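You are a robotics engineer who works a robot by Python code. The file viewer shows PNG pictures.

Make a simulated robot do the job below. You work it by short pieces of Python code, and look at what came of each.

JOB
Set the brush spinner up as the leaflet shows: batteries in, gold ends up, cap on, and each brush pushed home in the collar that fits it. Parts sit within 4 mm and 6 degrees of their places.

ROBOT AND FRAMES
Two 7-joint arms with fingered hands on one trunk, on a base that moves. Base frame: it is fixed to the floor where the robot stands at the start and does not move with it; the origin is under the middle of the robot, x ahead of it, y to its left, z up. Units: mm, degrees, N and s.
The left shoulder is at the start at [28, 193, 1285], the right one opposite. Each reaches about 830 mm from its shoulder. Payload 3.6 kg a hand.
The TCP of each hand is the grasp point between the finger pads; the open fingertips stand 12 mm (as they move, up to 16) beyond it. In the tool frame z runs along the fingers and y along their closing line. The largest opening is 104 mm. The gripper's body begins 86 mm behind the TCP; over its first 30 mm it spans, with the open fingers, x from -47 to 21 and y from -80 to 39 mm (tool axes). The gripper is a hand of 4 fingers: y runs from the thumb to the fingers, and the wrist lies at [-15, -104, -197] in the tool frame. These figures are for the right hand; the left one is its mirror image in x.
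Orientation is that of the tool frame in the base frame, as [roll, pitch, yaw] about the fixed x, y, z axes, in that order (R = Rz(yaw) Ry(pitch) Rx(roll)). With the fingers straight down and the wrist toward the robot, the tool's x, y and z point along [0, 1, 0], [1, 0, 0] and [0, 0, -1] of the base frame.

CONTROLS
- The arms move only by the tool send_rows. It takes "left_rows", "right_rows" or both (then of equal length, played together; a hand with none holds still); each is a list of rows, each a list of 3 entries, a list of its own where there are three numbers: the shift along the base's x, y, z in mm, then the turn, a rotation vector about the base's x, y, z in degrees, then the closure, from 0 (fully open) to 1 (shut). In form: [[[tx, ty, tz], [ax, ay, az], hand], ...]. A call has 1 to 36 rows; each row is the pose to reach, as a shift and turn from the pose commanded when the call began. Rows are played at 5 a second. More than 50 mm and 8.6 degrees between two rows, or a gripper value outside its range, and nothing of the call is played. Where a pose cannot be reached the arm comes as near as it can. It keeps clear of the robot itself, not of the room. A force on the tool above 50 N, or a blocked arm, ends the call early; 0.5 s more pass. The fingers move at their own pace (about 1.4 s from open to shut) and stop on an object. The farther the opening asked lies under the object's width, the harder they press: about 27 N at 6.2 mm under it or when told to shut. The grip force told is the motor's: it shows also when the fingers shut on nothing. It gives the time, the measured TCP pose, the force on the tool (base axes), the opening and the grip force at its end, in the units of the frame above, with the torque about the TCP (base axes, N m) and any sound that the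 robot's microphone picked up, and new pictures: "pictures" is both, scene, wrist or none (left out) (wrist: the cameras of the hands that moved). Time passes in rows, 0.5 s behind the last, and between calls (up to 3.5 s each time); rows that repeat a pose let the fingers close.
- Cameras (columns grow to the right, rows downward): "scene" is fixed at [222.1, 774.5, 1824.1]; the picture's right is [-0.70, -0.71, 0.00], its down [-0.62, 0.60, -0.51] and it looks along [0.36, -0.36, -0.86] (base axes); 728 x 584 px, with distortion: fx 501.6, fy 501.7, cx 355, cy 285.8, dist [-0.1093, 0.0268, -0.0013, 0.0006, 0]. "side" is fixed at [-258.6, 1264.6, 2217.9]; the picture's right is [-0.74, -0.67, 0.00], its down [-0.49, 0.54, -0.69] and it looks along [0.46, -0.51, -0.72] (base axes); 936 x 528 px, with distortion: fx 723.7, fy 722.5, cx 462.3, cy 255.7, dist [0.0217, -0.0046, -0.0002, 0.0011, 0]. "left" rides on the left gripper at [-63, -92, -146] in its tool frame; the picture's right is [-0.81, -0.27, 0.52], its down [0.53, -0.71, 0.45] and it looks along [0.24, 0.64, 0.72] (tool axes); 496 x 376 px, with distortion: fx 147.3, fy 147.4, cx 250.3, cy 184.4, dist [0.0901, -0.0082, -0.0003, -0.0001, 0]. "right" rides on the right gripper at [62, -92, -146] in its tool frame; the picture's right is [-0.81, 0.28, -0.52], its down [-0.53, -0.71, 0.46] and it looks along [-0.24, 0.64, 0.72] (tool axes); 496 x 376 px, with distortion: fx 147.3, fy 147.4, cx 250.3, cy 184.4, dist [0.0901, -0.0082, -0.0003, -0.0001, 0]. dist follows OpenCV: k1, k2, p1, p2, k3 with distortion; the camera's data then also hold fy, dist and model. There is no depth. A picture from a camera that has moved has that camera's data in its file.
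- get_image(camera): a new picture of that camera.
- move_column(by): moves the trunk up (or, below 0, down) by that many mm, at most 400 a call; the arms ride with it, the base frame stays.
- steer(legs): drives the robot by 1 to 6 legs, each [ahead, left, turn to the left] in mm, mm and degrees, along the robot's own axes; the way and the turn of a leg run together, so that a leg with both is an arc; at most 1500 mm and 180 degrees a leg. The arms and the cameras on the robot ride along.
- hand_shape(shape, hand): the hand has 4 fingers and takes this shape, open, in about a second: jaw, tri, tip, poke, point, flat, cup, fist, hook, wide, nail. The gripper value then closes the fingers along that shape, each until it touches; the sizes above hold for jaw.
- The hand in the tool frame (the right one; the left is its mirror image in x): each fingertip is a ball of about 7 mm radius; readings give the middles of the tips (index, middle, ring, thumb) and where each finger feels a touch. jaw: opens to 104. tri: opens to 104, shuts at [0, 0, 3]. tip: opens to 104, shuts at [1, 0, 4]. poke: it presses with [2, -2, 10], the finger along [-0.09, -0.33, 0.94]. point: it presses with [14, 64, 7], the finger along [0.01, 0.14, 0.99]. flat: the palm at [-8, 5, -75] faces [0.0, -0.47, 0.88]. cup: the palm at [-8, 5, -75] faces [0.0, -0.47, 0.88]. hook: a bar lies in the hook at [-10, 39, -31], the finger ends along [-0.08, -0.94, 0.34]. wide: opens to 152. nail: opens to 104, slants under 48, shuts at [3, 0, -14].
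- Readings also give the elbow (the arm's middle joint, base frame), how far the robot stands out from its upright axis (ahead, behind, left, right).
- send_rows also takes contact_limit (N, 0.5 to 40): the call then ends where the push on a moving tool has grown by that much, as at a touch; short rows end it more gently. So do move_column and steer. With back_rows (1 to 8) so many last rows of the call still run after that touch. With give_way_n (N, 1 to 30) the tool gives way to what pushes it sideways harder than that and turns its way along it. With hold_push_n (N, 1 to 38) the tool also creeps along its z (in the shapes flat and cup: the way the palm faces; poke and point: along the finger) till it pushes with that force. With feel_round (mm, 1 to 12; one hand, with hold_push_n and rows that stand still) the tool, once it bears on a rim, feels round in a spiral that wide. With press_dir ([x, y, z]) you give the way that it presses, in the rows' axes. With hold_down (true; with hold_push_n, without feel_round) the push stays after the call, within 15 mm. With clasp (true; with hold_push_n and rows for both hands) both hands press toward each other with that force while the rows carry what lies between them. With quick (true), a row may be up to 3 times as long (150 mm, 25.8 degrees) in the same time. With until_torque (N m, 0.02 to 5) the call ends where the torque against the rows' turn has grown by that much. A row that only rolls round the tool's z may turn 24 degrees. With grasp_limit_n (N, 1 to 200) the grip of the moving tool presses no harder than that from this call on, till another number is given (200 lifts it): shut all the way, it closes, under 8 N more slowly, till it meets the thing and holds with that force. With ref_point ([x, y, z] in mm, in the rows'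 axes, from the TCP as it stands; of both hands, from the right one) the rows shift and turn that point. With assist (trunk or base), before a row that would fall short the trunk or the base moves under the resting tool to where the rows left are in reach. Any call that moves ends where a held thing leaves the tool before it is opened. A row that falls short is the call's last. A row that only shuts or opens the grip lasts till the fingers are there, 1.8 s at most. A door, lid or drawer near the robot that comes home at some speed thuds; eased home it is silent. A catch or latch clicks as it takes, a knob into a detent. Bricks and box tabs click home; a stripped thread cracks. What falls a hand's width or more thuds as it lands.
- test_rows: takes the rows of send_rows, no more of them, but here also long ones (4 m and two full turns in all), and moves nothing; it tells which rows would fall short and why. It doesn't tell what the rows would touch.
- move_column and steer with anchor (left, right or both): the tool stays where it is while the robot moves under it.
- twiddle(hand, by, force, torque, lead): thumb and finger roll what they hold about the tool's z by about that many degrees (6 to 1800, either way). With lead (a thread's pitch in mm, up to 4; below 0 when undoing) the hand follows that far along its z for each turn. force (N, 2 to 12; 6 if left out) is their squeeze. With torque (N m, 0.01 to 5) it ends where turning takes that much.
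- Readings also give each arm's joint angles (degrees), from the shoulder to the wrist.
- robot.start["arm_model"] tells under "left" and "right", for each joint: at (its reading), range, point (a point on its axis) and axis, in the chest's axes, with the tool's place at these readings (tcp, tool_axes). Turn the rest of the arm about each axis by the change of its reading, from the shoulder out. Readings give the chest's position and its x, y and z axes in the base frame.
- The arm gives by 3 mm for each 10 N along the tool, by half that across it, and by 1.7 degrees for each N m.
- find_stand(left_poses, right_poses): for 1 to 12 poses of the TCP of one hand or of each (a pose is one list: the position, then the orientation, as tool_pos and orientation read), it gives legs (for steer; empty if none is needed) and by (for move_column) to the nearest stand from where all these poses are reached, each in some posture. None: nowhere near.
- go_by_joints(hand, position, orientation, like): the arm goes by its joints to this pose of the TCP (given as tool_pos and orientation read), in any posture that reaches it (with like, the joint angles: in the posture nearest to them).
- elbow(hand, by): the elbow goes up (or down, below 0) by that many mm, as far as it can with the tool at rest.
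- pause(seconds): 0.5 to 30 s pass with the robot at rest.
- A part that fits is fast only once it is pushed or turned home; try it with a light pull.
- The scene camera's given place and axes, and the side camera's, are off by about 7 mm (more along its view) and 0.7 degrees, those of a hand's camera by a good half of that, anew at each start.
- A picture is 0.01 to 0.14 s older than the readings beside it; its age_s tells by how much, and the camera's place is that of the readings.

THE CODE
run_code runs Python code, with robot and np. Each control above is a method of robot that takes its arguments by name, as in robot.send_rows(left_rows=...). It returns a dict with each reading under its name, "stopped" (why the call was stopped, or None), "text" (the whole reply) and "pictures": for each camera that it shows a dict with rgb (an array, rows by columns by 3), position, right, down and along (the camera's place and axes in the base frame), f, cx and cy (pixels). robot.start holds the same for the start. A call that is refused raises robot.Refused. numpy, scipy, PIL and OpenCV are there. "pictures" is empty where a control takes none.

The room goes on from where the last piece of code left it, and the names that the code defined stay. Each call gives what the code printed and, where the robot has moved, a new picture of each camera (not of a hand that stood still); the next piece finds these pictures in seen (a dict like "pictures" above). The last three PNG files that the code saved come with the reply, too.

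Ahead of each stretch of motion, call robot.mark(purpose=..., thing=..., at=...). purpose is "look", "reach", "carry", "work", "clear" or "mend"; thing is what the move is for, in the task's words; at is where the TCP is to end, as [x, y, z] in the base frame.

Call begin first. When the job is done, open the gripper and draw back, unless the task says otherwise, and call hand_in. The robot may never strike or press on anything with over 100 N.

Request:
begin()

```text
The code runs in /workdir/runs/start0.
clock: 0.0
left_tool_pos: [326.5, 349.3, 1058.7]
left_orientation: [-180.0, 0.1, 90.0]
left_ft_force: [-0.4, 0.7, 0.5]
left_ft_torque: [0.0, 0.01, -0.02]
left_width: 103.7
left_gripper_force: 0.1
left_shape: jaw
left_fingertips: [[-5.9, 58.2, 2.9], [10.9, 59.4, 3.8], [28.3, 60.0, 0.6], [0.3, -58.6, 2.2]]
left_joint angles: [-3.2, 49.1, 34.7, 140.1, 55.7, -91.6, 19.9]
left_elbow: [-4.6, 439.1, 1094.7]
right_tool_pos: [476.8, -4.1, 1080.1]
right_orientation: [180.0, 0.0, 90.1]
right_ft_force: [-0.4, 0.7, -0.6]
right_ft_torque: [-0.01, 0.02, 0.02]
right_width: 103.7
right_gripper_force: 0.1
right_shape: jaw
right_fingertips: [[6.5, 57.5, 3.0], [-10.9, 58.7, 4.9], [-27.9, 58.6, 0.4], [0.4, -59.2, 2.4]]
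right_joint angles: [52.8, -3.6, -31.1, 111.5, -2.3, -115.1, 30.2]
right_elbow: [242.4, -162.1, 1057.4]
trunk travel left (down, up): [-507.0, 29.0]
robot x, y, heading: [0.9, -0.8, -0.1]
stands out: [553.0, 260.0, 515.0, 260.0]
chest position: [7.8, -0.6, 1289.7]
chest axes: [[0.971, 0.0, -0.2392], [0.0, 1.0, 0.0], [0.2392, 0.0, 0.971]]
at 0 s; pictures: scene, right, left, side
```

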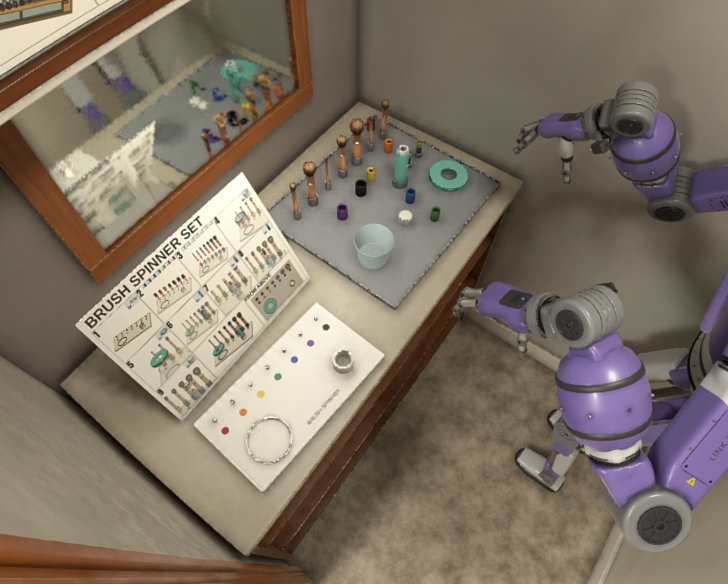

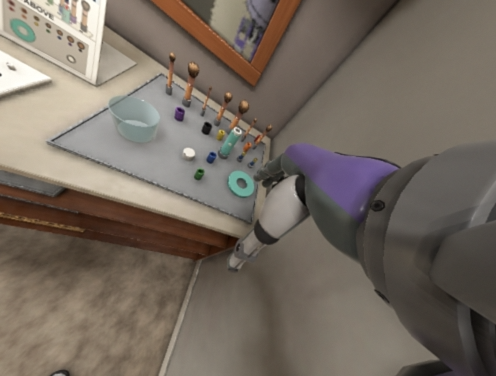

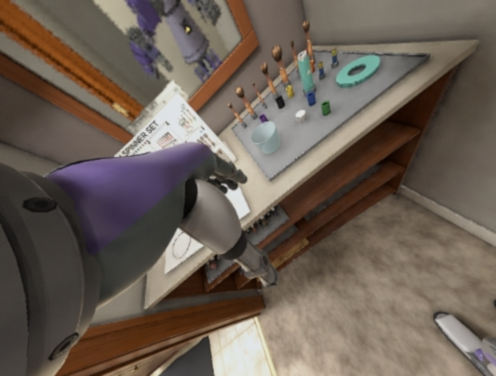

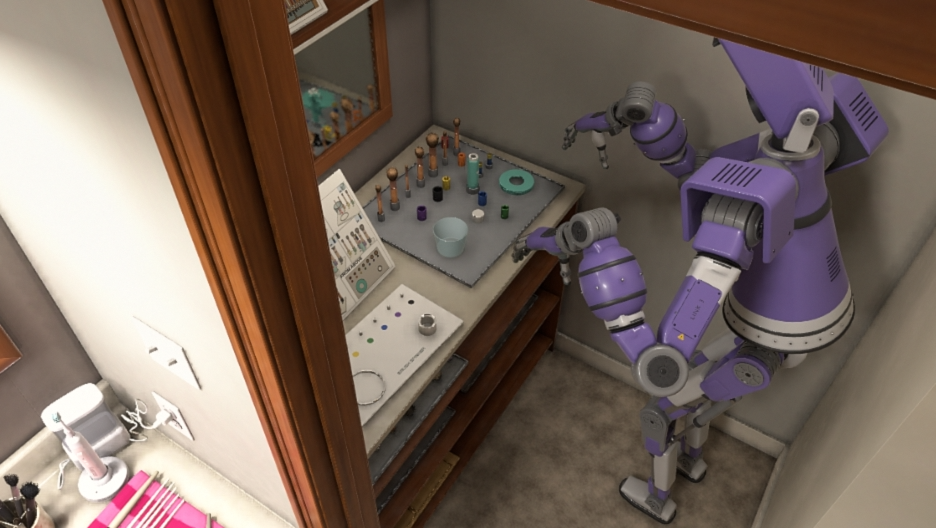

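```python
import numpy as np, cv2
from PIL import Image
print(robot.start.keys())
P=robot.start['pictures']
for k,v in P.items():
    print(k,{a:(b if a!='rgb' else b.shape) for a,b in v.items()})
def crop(p,box,s,name):
    im=Image.fromarray(p['rgb'] if isinstance(p,dict) else p).crop(box)
    im=im.resize((int(im.width*s),int(im.height*s)),Image.LANCZOS); im.save(name)
crop(P['scene'],(60,160,330,430),4,'a.png')
crop(P['scene'],(260,85,520,315),4.5,'b.png')
crop(P['scene'],(180,290,400,500),4.5,'c.png')
print(robot.start['arm_model'])
```

```text
dict_keys(['stopped', 'text', 'clock', 'left_tool_pos', 'left_orientation', 'left_ft_force', 'left_ft_torque', 'left_width', 'left_gripper_force', 'left_shape', 'left_fingertips', 'left_joint angles', 'left_elbow', 'right_tool_pos', 'right_orientation', 'right_ft_force', 'right_ft_torque', 'right_width', 'right_gripper_force', 'right_shape', 'right_fingertips', 'right_joint angles', 'right_elbow', 'trunk travel left (down, up)', 'robot x, y, heading', 'stands out', 'chest position', 'chest axes', 'pictures', 'arm_model'])
scene {'position': array([ 222.1,  774.5, 1824.1]), 'right': array([-0.6995, -0.7146,  0.    ]), 'down': array([-0.6153,  0.6023, -0.5086]), 'along': array([ 0.3634, -0.3558, -0.861 ]), 'f': 501.6, 'cx': 355.0, 'cy': 285.8, 'fy': 501.7, 'dist': array([-0.1093,  0.0268, -0.0013,  0.0006,  0.    ]), 'model': 'radial', 'age_s': 0.078, 'rgb': (584, 728, 3)}
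right {'position': array([ 384.6,   59.4, 1227.1]), 'right': array([ 0.2741, -0.8108,  0.5172]), 'down': array([-0.7129, -0.5323, -0.4566]), 'along': array([ 0.6455, -0.2436, -0.7239]), 'f': 147.3, 'cx': 250.3, 'cy': 184.4, 'fy': 147.4, 'dist': array([ 0.0901, -0.0082, -0.0003, -0.0001,  0.    ]), 'model': 'radial', 'age_s': 0.018, 'rgb': (376, 496, 3)}
left {'position': array([ 235.2,  287. , 1205.5]), 'right': array([-0.2754, -0.8112, -0.516 ]), 'down': array([-0.7129,  0.5323, -0.4564]), 'along': array([ 0.6449,  0.2421, -0.7249]), 'f': 147.3, 'cx': 250.3, 'cy': 184.4, 'fy': 147.4, 'dist': array([ 0.0901, -0.0082, -0.0003, -0.0001,  0.    ]), 'model': 'radial', 'age_s': 0.043, 'rgb': (376, 496, 3)}
side {'position': array([-258.6, 1264.6, 2217.9]), 'right': array([-0.7426, -0.6698,  0.    ]), 'down': array([-0.4855,  0.5382, -0.6889]), 'along': array([ 0.4614, -0.5116, -0.7248]), 'f': 723.7, 'cx': 462.3, 'cy': 255.7, 'fy': 722.5, 'dist': array([ 0.0217, -0.0046, -0.0002,  0.0011,  0.    ]), 'model': 'radial', 'age_s': 0.066, 'rgb': (528, 936, 3)}
{'left': {'at': [-3.25, 49.12, 34.66, 140.07, 55.73, -91.65, 19.93], 'range': [[-66.0, 170.0], [-23.0, 147.0], [-147.0, 147.0], [2.0, 144.0], [-164.0, 164.0], [-115.0, 115.0], [-172.0, 172.0]], 'point': [[20.0, 124.6, 0.0], [20.0, 192.6, 0.0], [16.5, 263.4, -61.2], [33.1, 439.4, -192.7], [103.9, 430.4, -127.6], [215.8, 363.6, 18.7], [258.4, 363.6, -16.1]], 'axis': [[0.0, -1.0, 0.0], [0.9984, 0.0, -0.0566], [0.0371, -0.7561, 0.6535], [0.5325, -0.5384, -0.6531], [-0.5711, 0.3409, -0.7467], [-0.2164, -0.94, -0.2636], [-0.7751, 0.0012, 0.6319]], 'slides': [False, False, False, False, False, False, False], 'tcp': [364.3, 348.4, -147.9], 'tool_axes': [[0.0011, 1.0, -0.0006], [0.9711, -0.0009, 0.2387], [0.2387, -0.0009, -0.9711]]},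 'right': {'at': [52.82, -3.64, -31.08, 111.53, -2.31, -115.1, 30.23], 'range': [[-66.0, 170.0], [-23.0, 147.0], [-147.0, 147.0], [2.0, 144.0], [-164.0, 164.0], [-115.0, 115.0], [-172.0, 172.0]], 'point': [[20.0, -124.6, 0.0], [20.0, -192.6, 0.0], [94.4, -186.7, -56.5], [282.4, -157.8, -167.7], [324.5, -108.5, -96.0], [356.9, -19.2, 75.3], [399.5, -19.2, 40.6]], 'axis': [[0.0, -1.0, 0.0], [-0.6044, 0.0, -0.7967], [0.7951, 0.0635, -0.6031], [0.3554, -0.8547, 0.3784], [0.1654, 0.456, 0.8745], [0.3179, -0.864, 0.3904], [0.7753, -0.0001, -0.6316]], 'slides': [False, False, False, False, False, False, False], 'tcp': [505.4, -4.2, -91.3], 'tool_axes': [[0.0, 1.0, 0.0], [0.971, 0.0, 0.2391], [0.2391, -0.0001, -0.971]]}}
at 0 s; pictures: a.png, b.png, c.png
```

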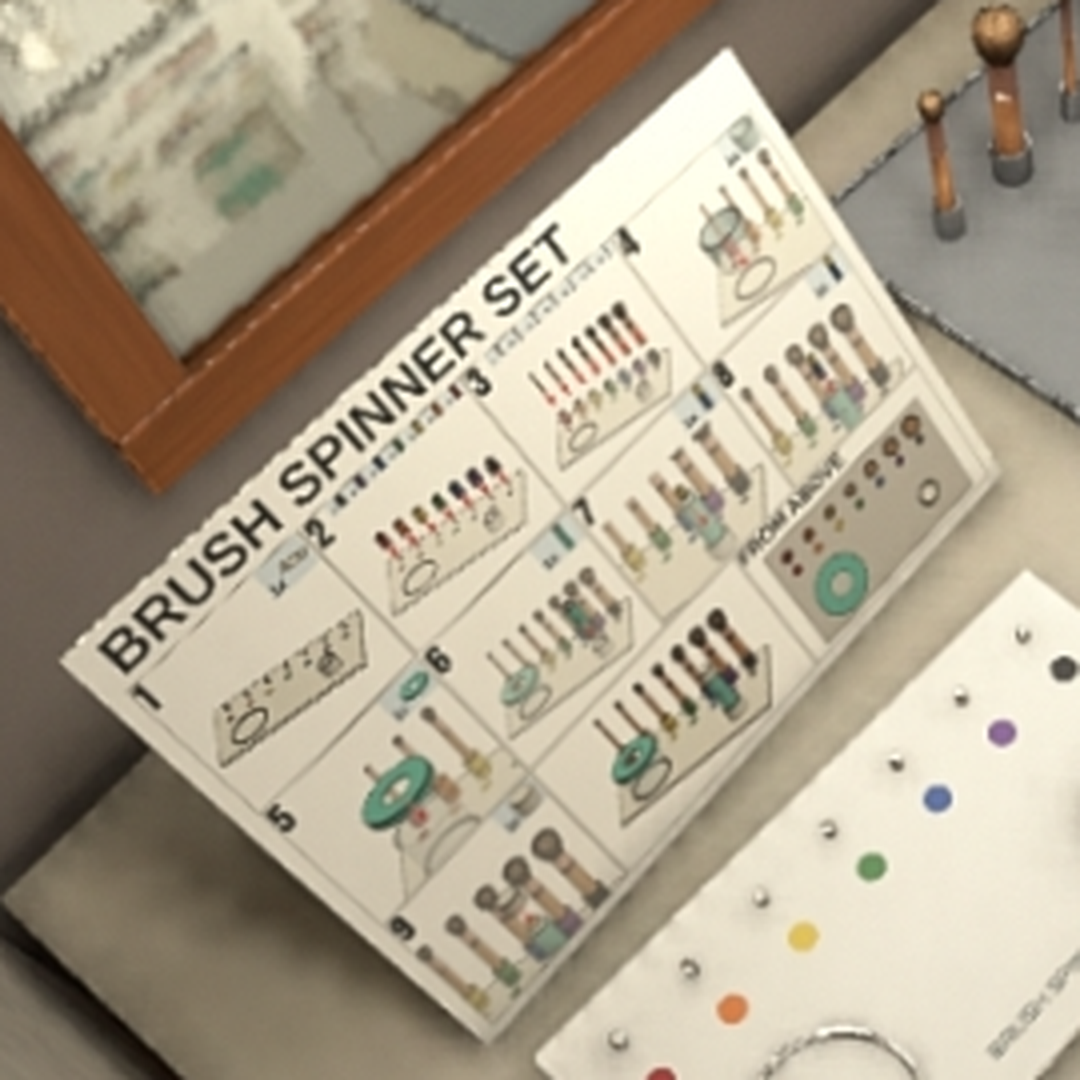

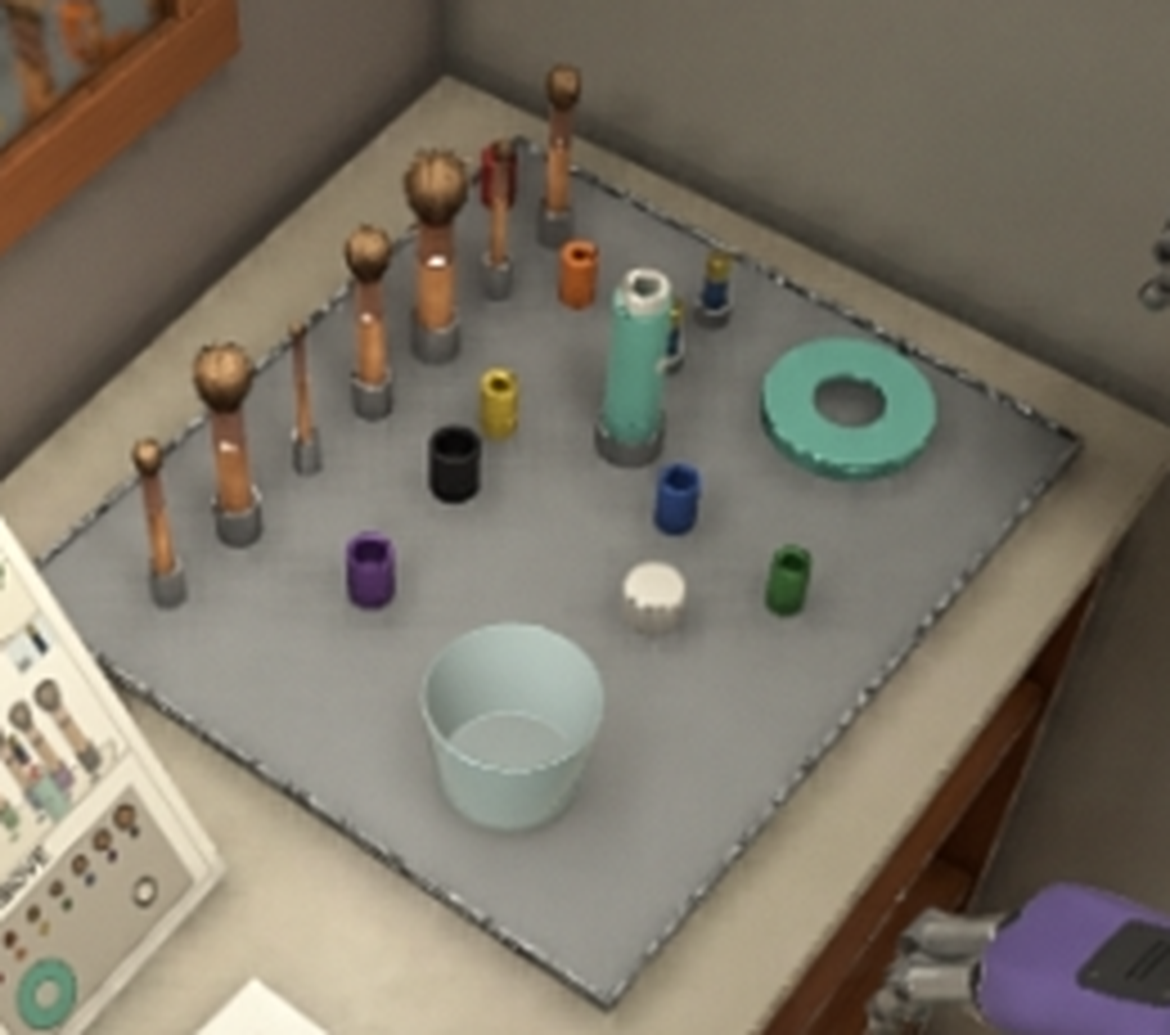

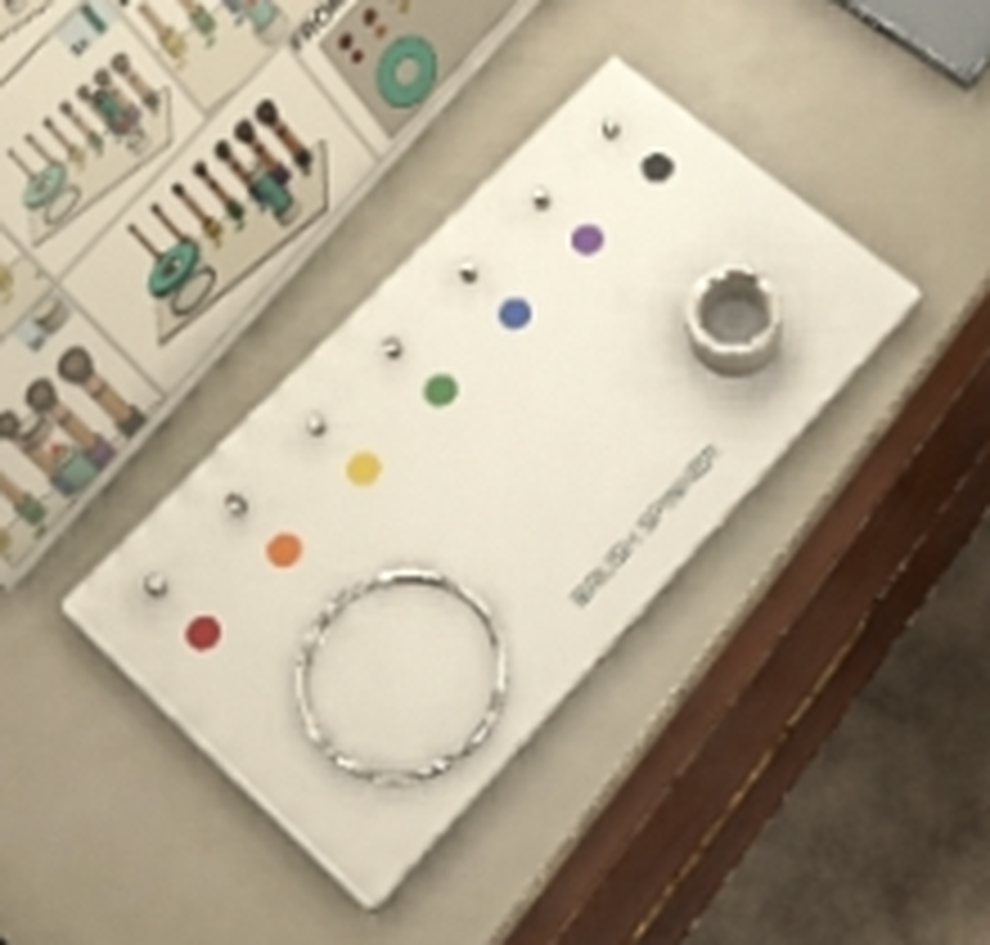

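```python
def avg(cam,n=8):
    ims=[];p=None
    for i in range(n):
        r=robot.get_image(camera=cam)
        p=r['pictures'][cam]; ims.append(p['rgb'].astype(np.float32))
    q=dict(p); q['rgb']=np.clip(np.mean(ims,0),0,255).astype(np.uint8); q['f32']=np.mean(ims,0); q['sd']=np.std(ims,0).mean()
    return q
A0={c:avg(c,8) for c in ['scene','side','left','right']}
print({c:A0[c]['sd'] for c in A0})
print(robot.get_image(camera='scene')['text'])
src=np.float32([[60+62/4,160+657/4],[60+728/4,160+47/4],[60+1000/4,160+475/4],[60+487/4,160+1045/4]])-0.5
W,H=1600,1100
M=cv2.getPerspectiveTransform(src,np.float32([[0,0],[W,0],[W,H],[0,H]]))
Image.fromarray(cv2.warpPerspective(A0['scene']['rgb'],M,(W,H),flags=cv2.INTER_LANCZOS4)).save('a.png')
crop(A0['side'],(300,100,600,300),5,'b.png')
crop(A0['right'],(0,0,300,230),5,'c.png')
```

```text
{'scene': np.float32(0.69019246), 'side': np.float32(0.68777966), 'left': np.float32(5.0084596), 'right': np.float32(4.728108)}
taken
at 0 s; pictures: a.png, b.png, c.png
```

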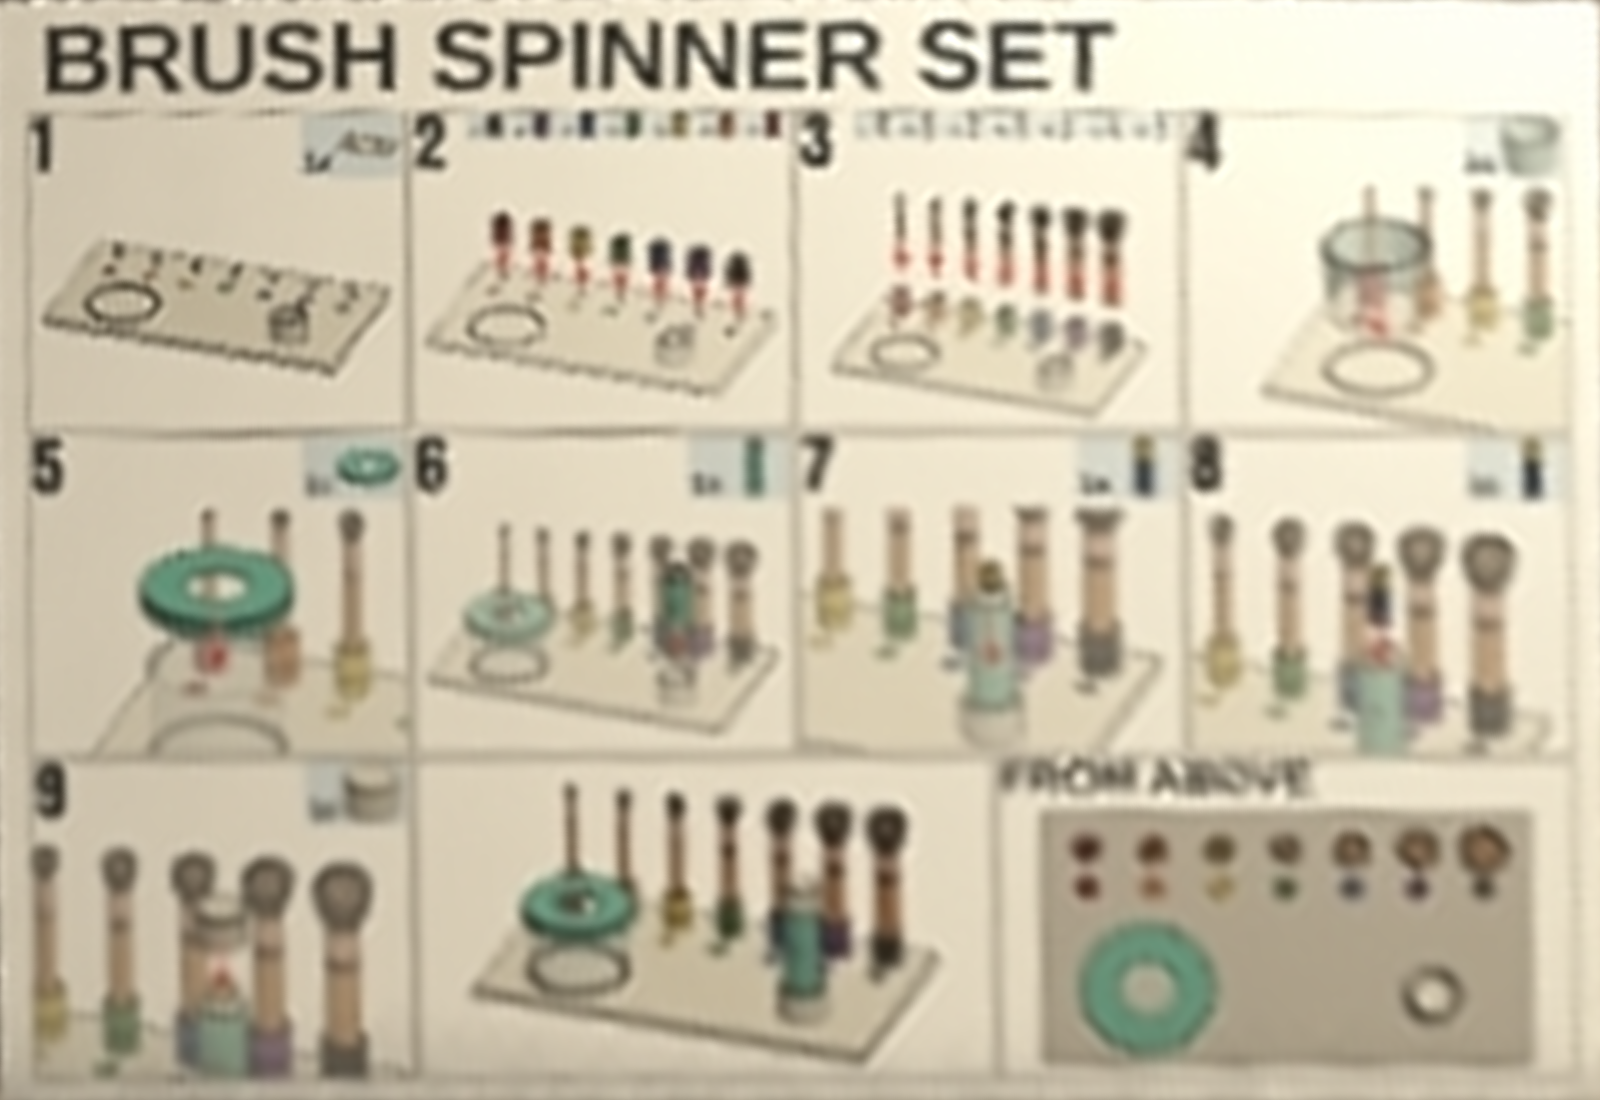

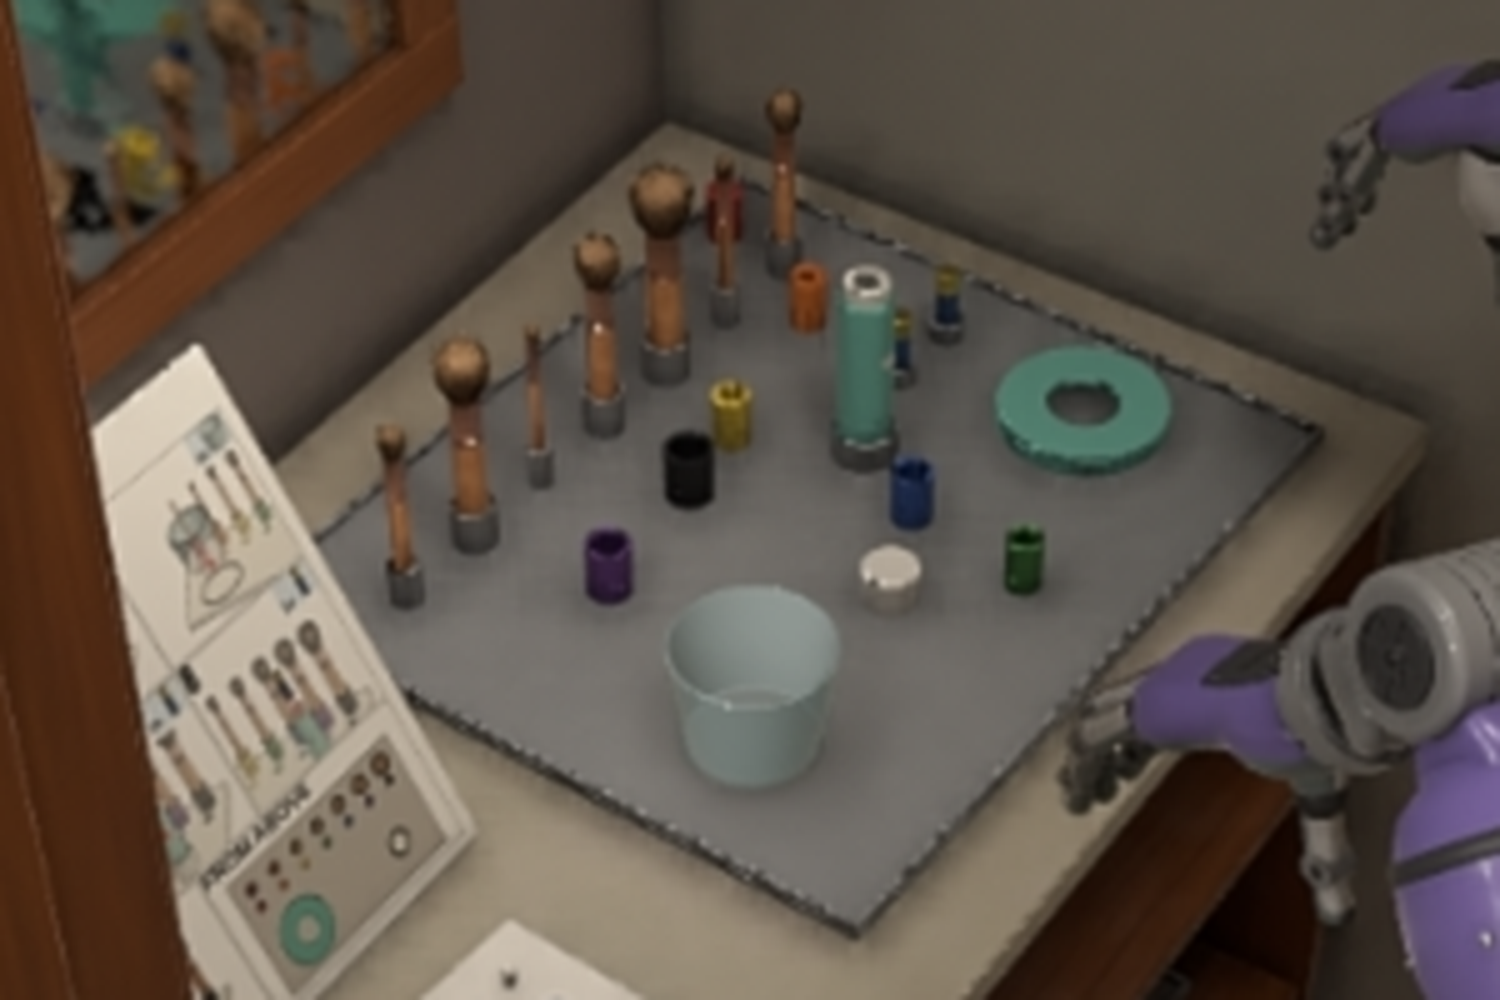

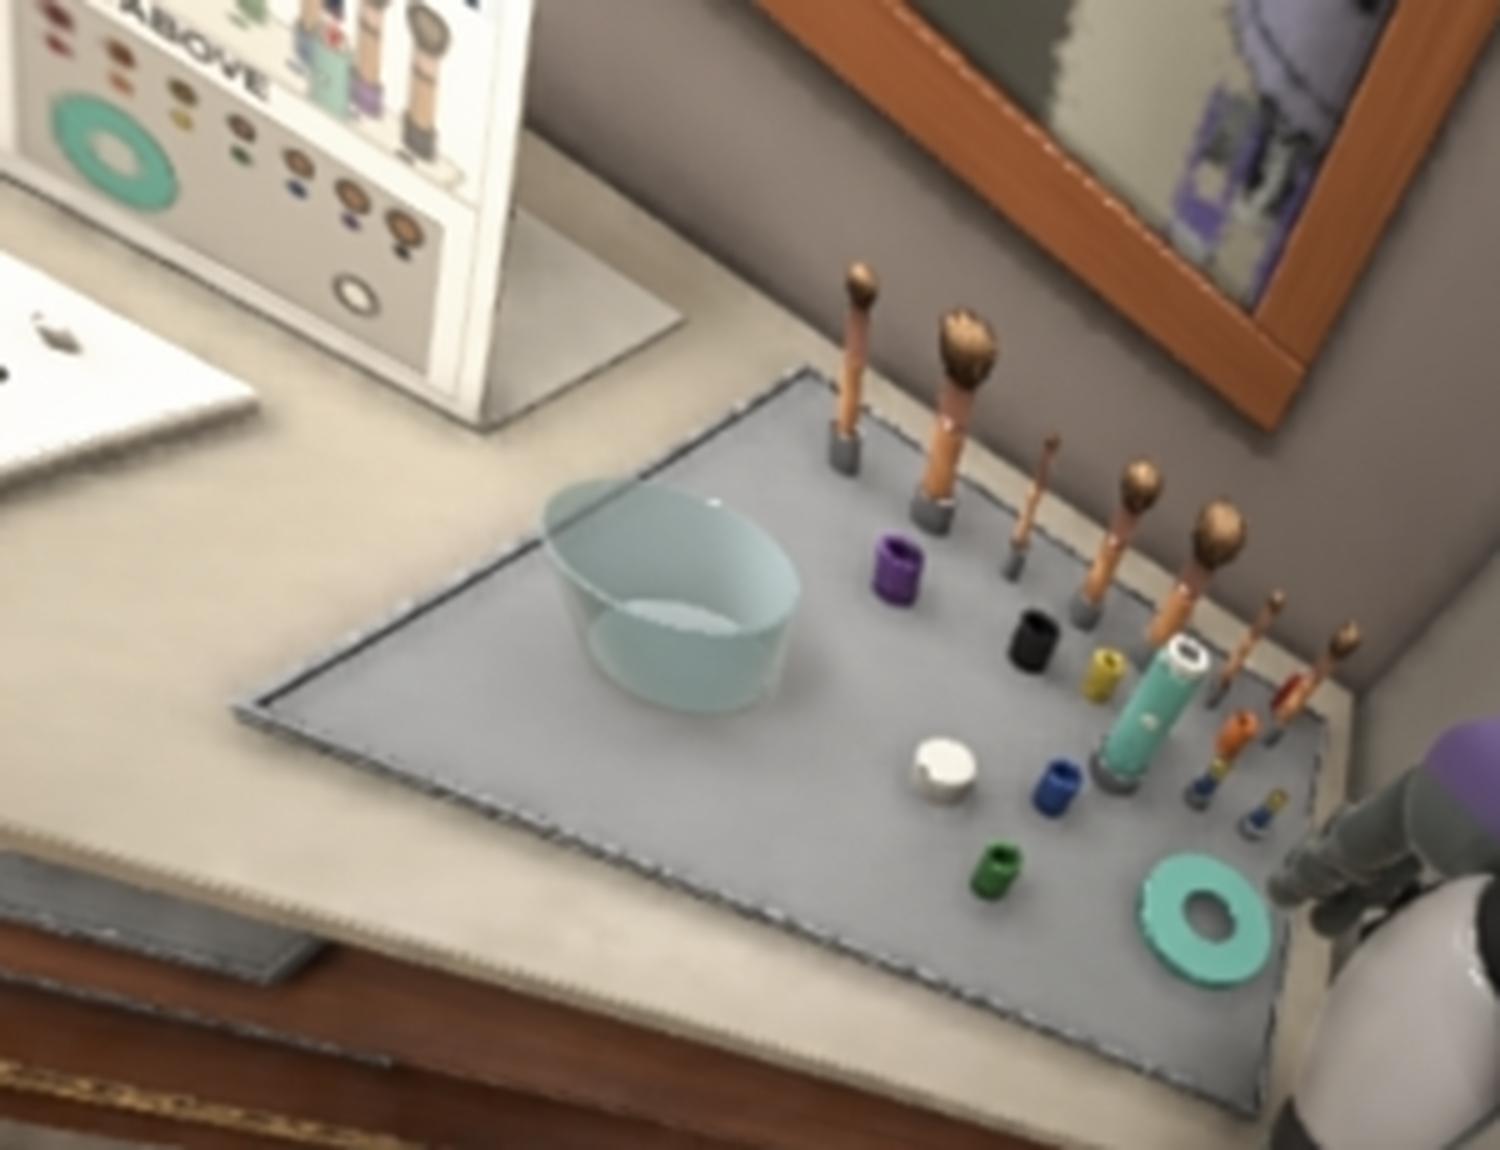

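```python
from PIL import ImageDraw
def K(p): return np.array([[p['f'],0,p['cx']],[0,p.get('fy',p['f']),p['cy']],[0,0,1.]])
def Rc(p):
    R=np.array([p['right'],p['down'],p['along']],float)
    u,s,vt=np.linalg.svd(R); return u@vt
def proj(p,X):
    X=np.atleast_2d(np.array(X,float)); c=(X-p['position'])@Rc(p).T
    x=c[:,0]/c[:,2]; y=c[:,1]/c[:,2]; k1,k2,p1,p2,k3=p['dist']; r2=x*x+y*y
    g=1+k1*r2+k2*r2*r2+k3*r2**3
    xd=x*g+2*p1*x*y+p2*(r2+2*x*x); yd=y*g+p1*(r2+2*y*y)+2*p2*x*y
    return np.stack([p['f']*xd+p['cx'],p['fy']*yd+p['cy']],1)
def ray(p,uv):
    n=cv2.undistortPointsIter(np.array(uv,float).reshape(-1,1,2),K(p),np.array(p['dist'],float),None,None,(3,100,1e-9)).reshape(-1,2)
    d=np.c_[n,np.ones(len(n))]@Rc(p); d/=np.linalg.norm(d,axis=1)[:,None]
    return d
def onz(p,uv,z):
    d=ray(p,uv); t=(z-p['position'][2])/d[:,2]; return p['position']+d*t[:,None]
def tri(obs):
    A=np.zeros((3,3));b=np.zeros(3)
    for p,uv in obs:
        d=ray(p,uv)[0]; M=np.eye(3)-np.outer(d,d); A+=M; b+=M@p['position']
    X=np.linalg.solve(A,b)
    return X,[np.round(proj(p,X)[0]-uv,1) for p,uv in obs]
def gcrop(p,box,s,name,step=10,pts=None,lines=None,gain=1.0,grid=True):
    rgb=p['rgb'] if isinstance(p,dict) else p
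    if gain!=1: rgb=np.clip(255*(rgb/255.)**(1/gain),0,255).astype(np.uint8)
    x0,y0,x1,y1=[int(round(b)) for b in box]
    im=Image.fromarray(rgb).crop((x0,y0,x1,y1)); im=im.resize((int(im.width*s),int(im.height*s)),Image.BICUBIC)
    d=ImageDraw.Draw(im)
    f=lambda u,v:((u-x0+.5)*s,(v-y0+.5)*s)
    if grid:
        for u in range((x0//step+1)*step,x1,step):
            X=f(u,0)[0]; d.line([X,0,X,8],fill=(255,255,0)); d.text((X+2,8),str(u),fill=(255,255,0))
        for v in range((y0//step+1)*step,y1,step):
            Y=f(0,v)[1]; d.line([0,Y,8,Y],fill=(255,255,0)); d.text((10,Y-5),str(v),fill=(255,255,0))
    if pts is not None:
        for q in pts:
            X,Y=f(q[0],q[1]); d.line([X-4,Y,X+4,Y],fill=(255,0,255)); d.line([X,Y-4,X,Y+4],fill=(255,0,255))
    if lines is not None:
        for L in lines: d.line([f(*q) for q in L],fill=(255,0,255))
    if name: im.save(name)
    return im
crop(A0['left'],(200,10,490,230),5,'a.png')
crop(A0['side'],(330,260,490,440),6,'b.png')
crop(A0['scene'],(260,85,530,315),5,'c.png')
```

```text
at 0 s; pictures: a.png, b.png, c.png
```

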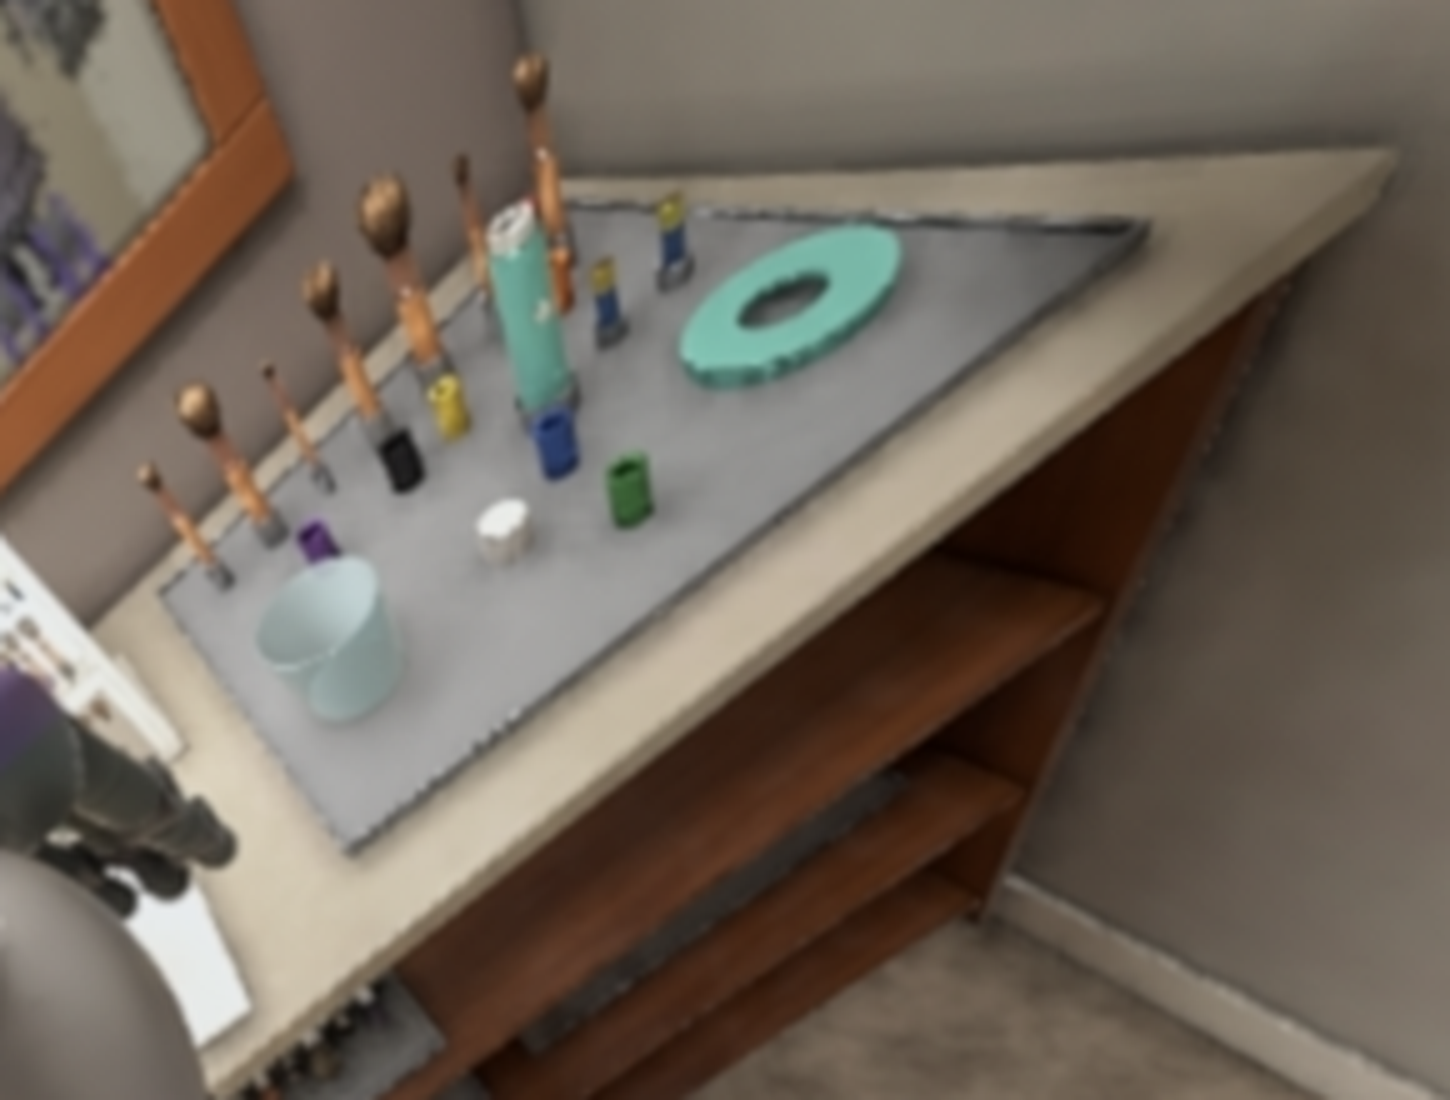

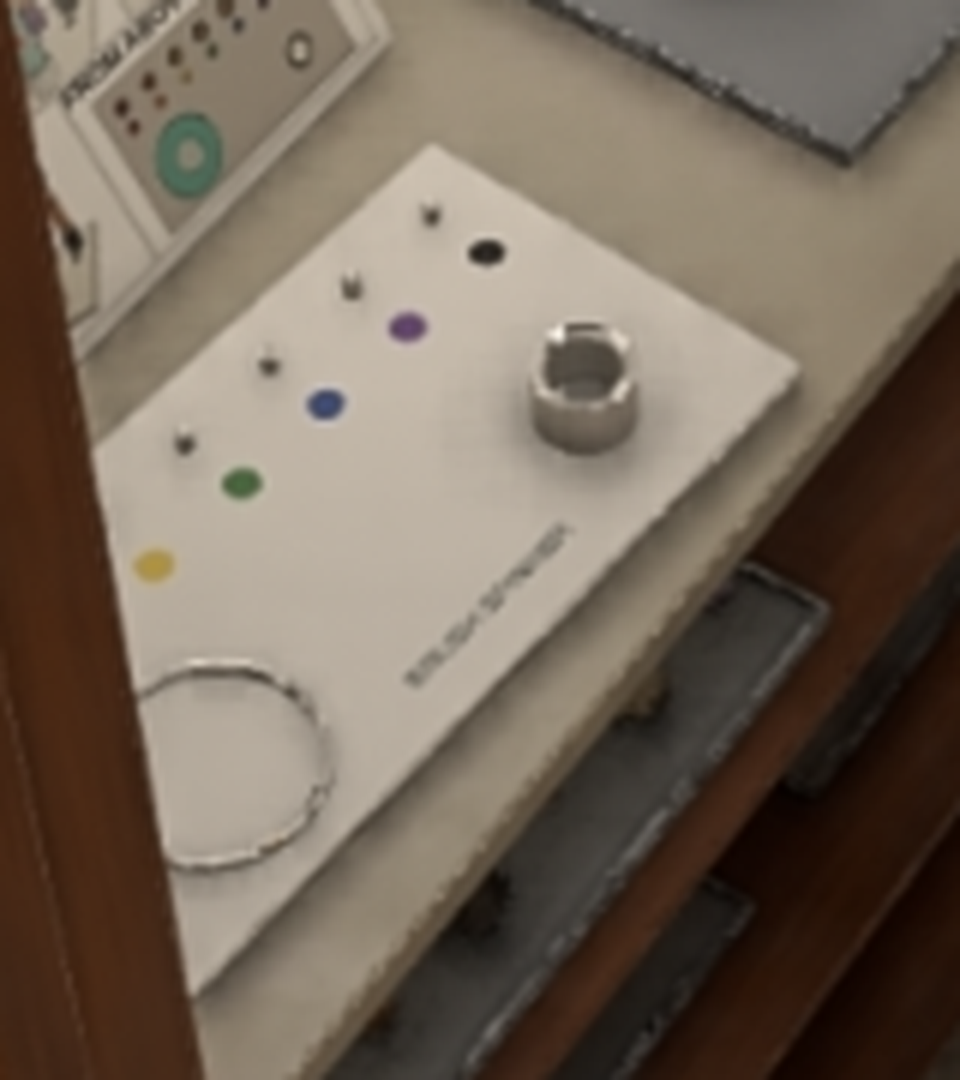

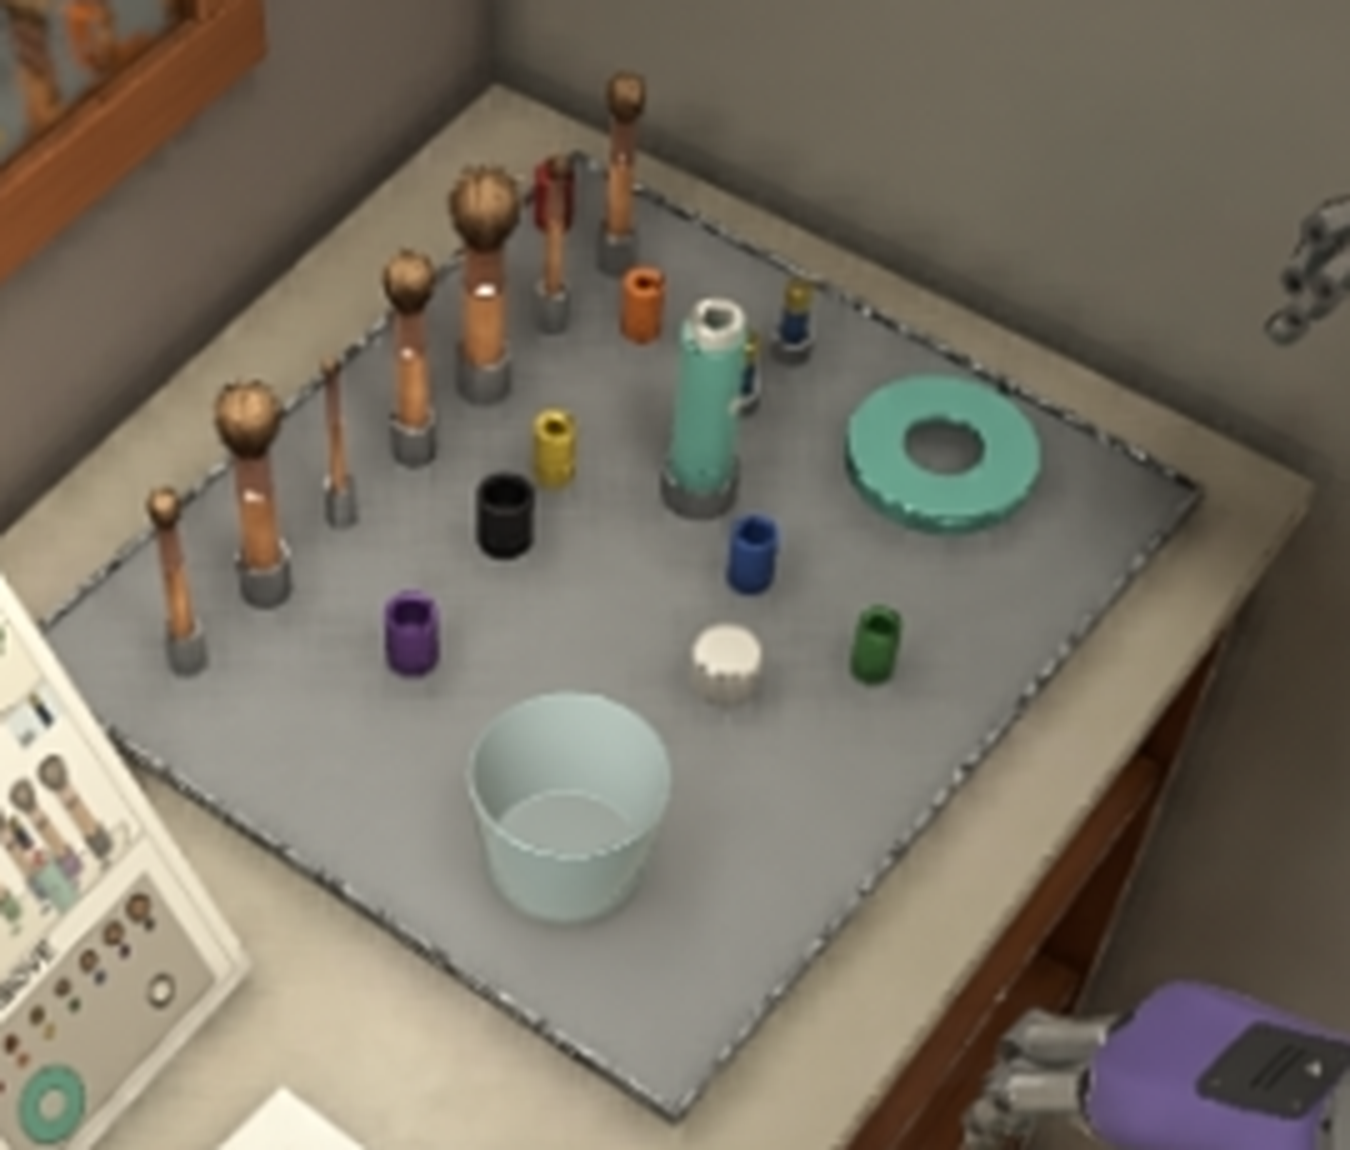

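```python
from scipy.optimize import least_squares
from scipy.spatial.transform import Rotation as Rot
def cv(d,x0,y0,s): return {k:(x0+v[0]/s-.5,y0+v[1]/s-.5) for k,v in d.items()}
O={}
O['scene']=cv(dict(tn=(678,1118),tfr=(1200,488),tbr=(578,155),Tbr=(497,85),Tfr=(1312,486),sp=(718,318),cap=(727,651),ring=(943,445),green=(879,620),blue=(755,529),purple=(411,607),black=(506,491),yellow=(555,424),orange=(644,280),red=(553,172),bat1=(798,291),b1=(164,508),b2=(248,418),b3=(329,370),b4=(408,283),b5=(485,208),b6=(559,172),b7=(626,97),bowl=(570,775)),260,85,5)
O['side']=cv(dict(tn=(855,937),tfr=(1322,432),tbr=(745,182),Tbr=(668,122),Tfr=(1425,420),sp=(867,281),cap=(890,568),ring=(1083,402),green=(1025,538),blue=(913,468),purple=(609,543),black=(689,446),yellow=(731,392),orange=(808,274),red=(725,188),bat1=(950,273),bat2=(902,318),b1=(390,443),b2=(462,370),b3=(533,335),b4=(597,261),b5=(662,201),b6=(724,170),b7=(784,111),bowl=(753,648),Lbr=(476,833),pbr=(511,920)),300,100,5)
O['right']=cv(dict(tn=(235,710),tfr=(1258,1115),tbr=(1325,718),tbl=(806,367),Tbr=(1352,688),sp=(1186,655),cap=(945,764),ring=(1207,917),green=(1004,853),blue=(1065,771),purple=(900,548),black=(1040,622),yellow=(1109,659),orange=(1243,720),red=(1293,682),bat1=(1279,796),bat2=(1222,763),b1=(861,286),b2=(967,348),b3=(1051,444),b4=(1140,485),b5=(1218,534),b6=(1275,603),b7=(1346,639),bowl=(671,557),Lbr=(482,424),pbr=(257,393)),0,0,5)
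O['left']=cv(dict(tn=(350,853),tfr=(1150,222),tbl=(160,595),Tfr=(1395,150),sp=(511,222),cap=(503,520),ring=(787,298),green=(628,465),blue=(553,420),purple=(314,530),black=(396,440),yellow=(445,385),bat1=(670,201),bat2=(602,265),b1=(150,477),b2=(199,410),b3=(268,373),b4=(321,291),b5=(385,214),b6=(461,170),b7=(531,82),bowl=(319,615),pfr=(250,1008)),200,10,5)
O['scene'].update(cv(dict(pbr=(616,57),pfr=(921,293),dk=(657,167),dp=(587,240),db=(514,313),dg=(440,390),dy=(363,469),sock=(733,310)),180,290,4.5))
O['scene'].update(cv(dict(Lbr=(249,967)),260,85,5))
O['side'].update(cv(dict(pfr=(799,366),dk=(486,252),dp=(407,327),db=(325,404),dg=(242,483),dy=(154,566),sock=(585,365)),330,260,6))
def adj(p,d):
    q=dict(p); R=Rot.from_rotvec(np.radians(d[3:])).as_matrix(); Q=Rc(p)@R.T
    q['right'],q['down'],q['along']=Q; q['position']=p['position']+d[:3]; return q
cams=['scene','side','left','right']
names=sorted({k for c in cams for k in O[c] if sum(k in O[x] for x in cams)>1})
X0=np.array([tri([(A0[c],O[c][n]) for c in cams if n in O[c]])[0] for n in names])
def res(x):
    r=[];X=x[24:].reshape(-1,3)
    for i,c in enumerate(cams):
        d=x[6*i:6*i+6]; q=adj(A0[c],d); idx=[j for j,n in enumerate(names) if n in O[c]]
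        r+=list(((proj(q,X[idx])-np.array([O[c][names[j]] for j in idx]))/0.4).ravel())
        s=(5,0.5) if i<2 else (2.5,0.3)
        r+=list(d[:3]/s[0])+list(d[3:]/s[1])
    return np.array(r)
s=least_squares(res,np.r_[np.zeros(24),X0.ravel()],loss='soft_l1')
print(np.round(s.x[:24].reshape(4,6),2), np.sqrt(np.mean(s.fun**2)))
XX={n:s.x[24:].reshape(-1,3)[j] for j,n in enumerate(names)}
for n in names: print(n,np.round(XX[n],1))
C={c:adj(A0[c],s.x[6*i:6*i+6]) for i,c in enumerate(cams)}
```

```text
[[ 1.24  2.91  0.08  0.22 -0.03 -0.13]
 [-0.77 -0.82 -1.25 -0.24  0.14  0.32]
 [ 4.34  1.17 -3.46  0.34  0.11 -0.02]
 [-5.5  -1.84  6.06  0.02  0.    0.13]] 0.6426534951672649
Lbr [733.8 428.9 827.5]
Tbr [1084.   -80.5  835.3]
Tfr [ 562.  -179.3  822.1]
b1 [885.5 333.9 946.9]
b2 [892.5 274.2 956.6]
b3 [900.9 215.  939.6]
b4 [907.4 156.1 953.7]
b5 [913.8  96.8 959.5]
b6 [920.3  38.  943.4]
b7 [929.4 -21.4 950.6]
bat1 [815.1 -40.1 880.8]
bat2 [807.9   9.1 881.4]
black [830.1 164.6 869.4]
blue [725.5  93.  868.1]
bowl [668.5 284.3 900.7]
cap [690.1 150.9 853.6]
db [602.1 590.8 836.8]
dg [596.7 640.7 838.1]
dk [610.5 491.3 837.5]
dp [605.3 541.6 838.3]
dy [592.6 690.5 837.2]
green [644.4  91.9 866.6]
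orange [884.1   6.4 870.3]
pbr [672.1 462.3 832.6]
pfr [475.7 446.8 835.1]
purple [807.9 251.9 868.7]
red [978.5 -20.8 869.7]
ring [707.9 -38.8 844.3]
sock [520.4 524.8 870.3]
sp [782.6  68.7 955.5]
tbl [946.4 398.7 835.8]
tbr [1001.9  -64.8  840.6]
tfr [ 599.8 -126.1  830.9]
tn [538.1 347.9 830.1]
yellow [844.7 114.5 869.4]
at 0 s; pictures: none, as the robot has not moved
```

```python
import time
S=C['scene']
for n,uv,z in [('table FL',(250,555),828),('table BL',(61,384),828),('plate BL',(180+62/4.5,290+605/4.5),837),('plate FL',(180+373/4.5,290+908/4.5),837),('ringc',(180+402/4.5-.5,290+677/4.5-.5),841),('leaf BL',(60+487/4,160+1045/4),828),('dr',(180+203/4.5-.5,290+633/4.5-.5),837),('pegr',(180+155/4.5-.5,290+586/4.5-.5),842),('pegk',(180+611/4.5-.5,290+130/4.5-.5),842),('toe',(519,455),30),('heel',(558,487),30),('floor corner',(600,560),0)]:
    print(n,np.round(onz(S,uv,z)[0]))
print('leaf TR',tri([(S,(60+728/4-.5,160+47/4-.5)),(C['side'],(300+195/5-.5,100+343/5-.5))]))
print('mirror BR',tri([(S,(260+268/5-.5,85+52/5-.5)),(C['side'],(300+462/5-.5,100+78/5-.5)),(C['right'],(1272/5-.5,432/5-.5)),(C['left'],(200+296/5-.5,10+178/5-.5))]))
for n,uv in [('room corner back right',(781,460)),('wall foot',(556,348)),('toe L',(622,485)),('heel L',(672,515)),('rear wall',(745,527))]:
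    print(n,np.round(onz(C['side'],uv,0)[0]))
def po(x,y,z,psi): return [x,y,z,180,0,90+psi]
Lp=[po(929,-21,1000,-30),po(929,-21,920,-30),po(884,6,860,-40),po(708,-39,845,-30),po(615,793,865,20),po(640,494,865,10),po(520,525,1020,20),po(500,770,900,30)]
for L in [Lp,Lp+[po(978,-21,860,-70)],[po(978,-21,860,-70),po(978,-21,1010,-70)]]:
    try: print(robot.find_stand(left_poses=L)['text'])
    except Exception as e: print(e)
```

```text
table FL [374. 899. 828.]
table BL [912. 992. 828.]
plate BL [636. 828. 837.]
plate FL [441. 810. 837.]
ringc [507. 739. 841.]
leaf BL [662. 843. 828.]
dr [584. 790. 837.]
pegr [614. 793. 842.]
pegk [639. 495. 842.]
toe [ 78. 116.  30.]
heel [-88. 109.  30.]
floor corner [-338.  193.    0.]
leaf TR (array([ 882.28162885,  450.89883535, 1087.17879904]), [array([-0.2, -0.2]), array([0.2, 0.1])])
mirror BR (array([1063.5346552 ,  108.57467091,  975.17052322]), [array([-0.6,  0.5]), array([-0. ,  0.6]), array([-0.1,  0.3]), array([ 0.1, -1.4])])
room corner back right [-255. -327.    0.]
wall foot [ 573. -188.    0.]
toe L [ 83. 106.   0.]
heel L [-89.  83.   0.]
rear wall [-275.  -37.    0.]
legs: [[225.0, 150.0, 0.0], [0.0, 0.0, -30.0]]
by: -200.0
legs: [[225.0, 225.0, 0.0], [0.0, 0.0, -60.0]]
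by: -300.0
legs: [[975.0, -525.0, 0.0]]
by: 0.0
at 0 s; pictures: scene, side
```

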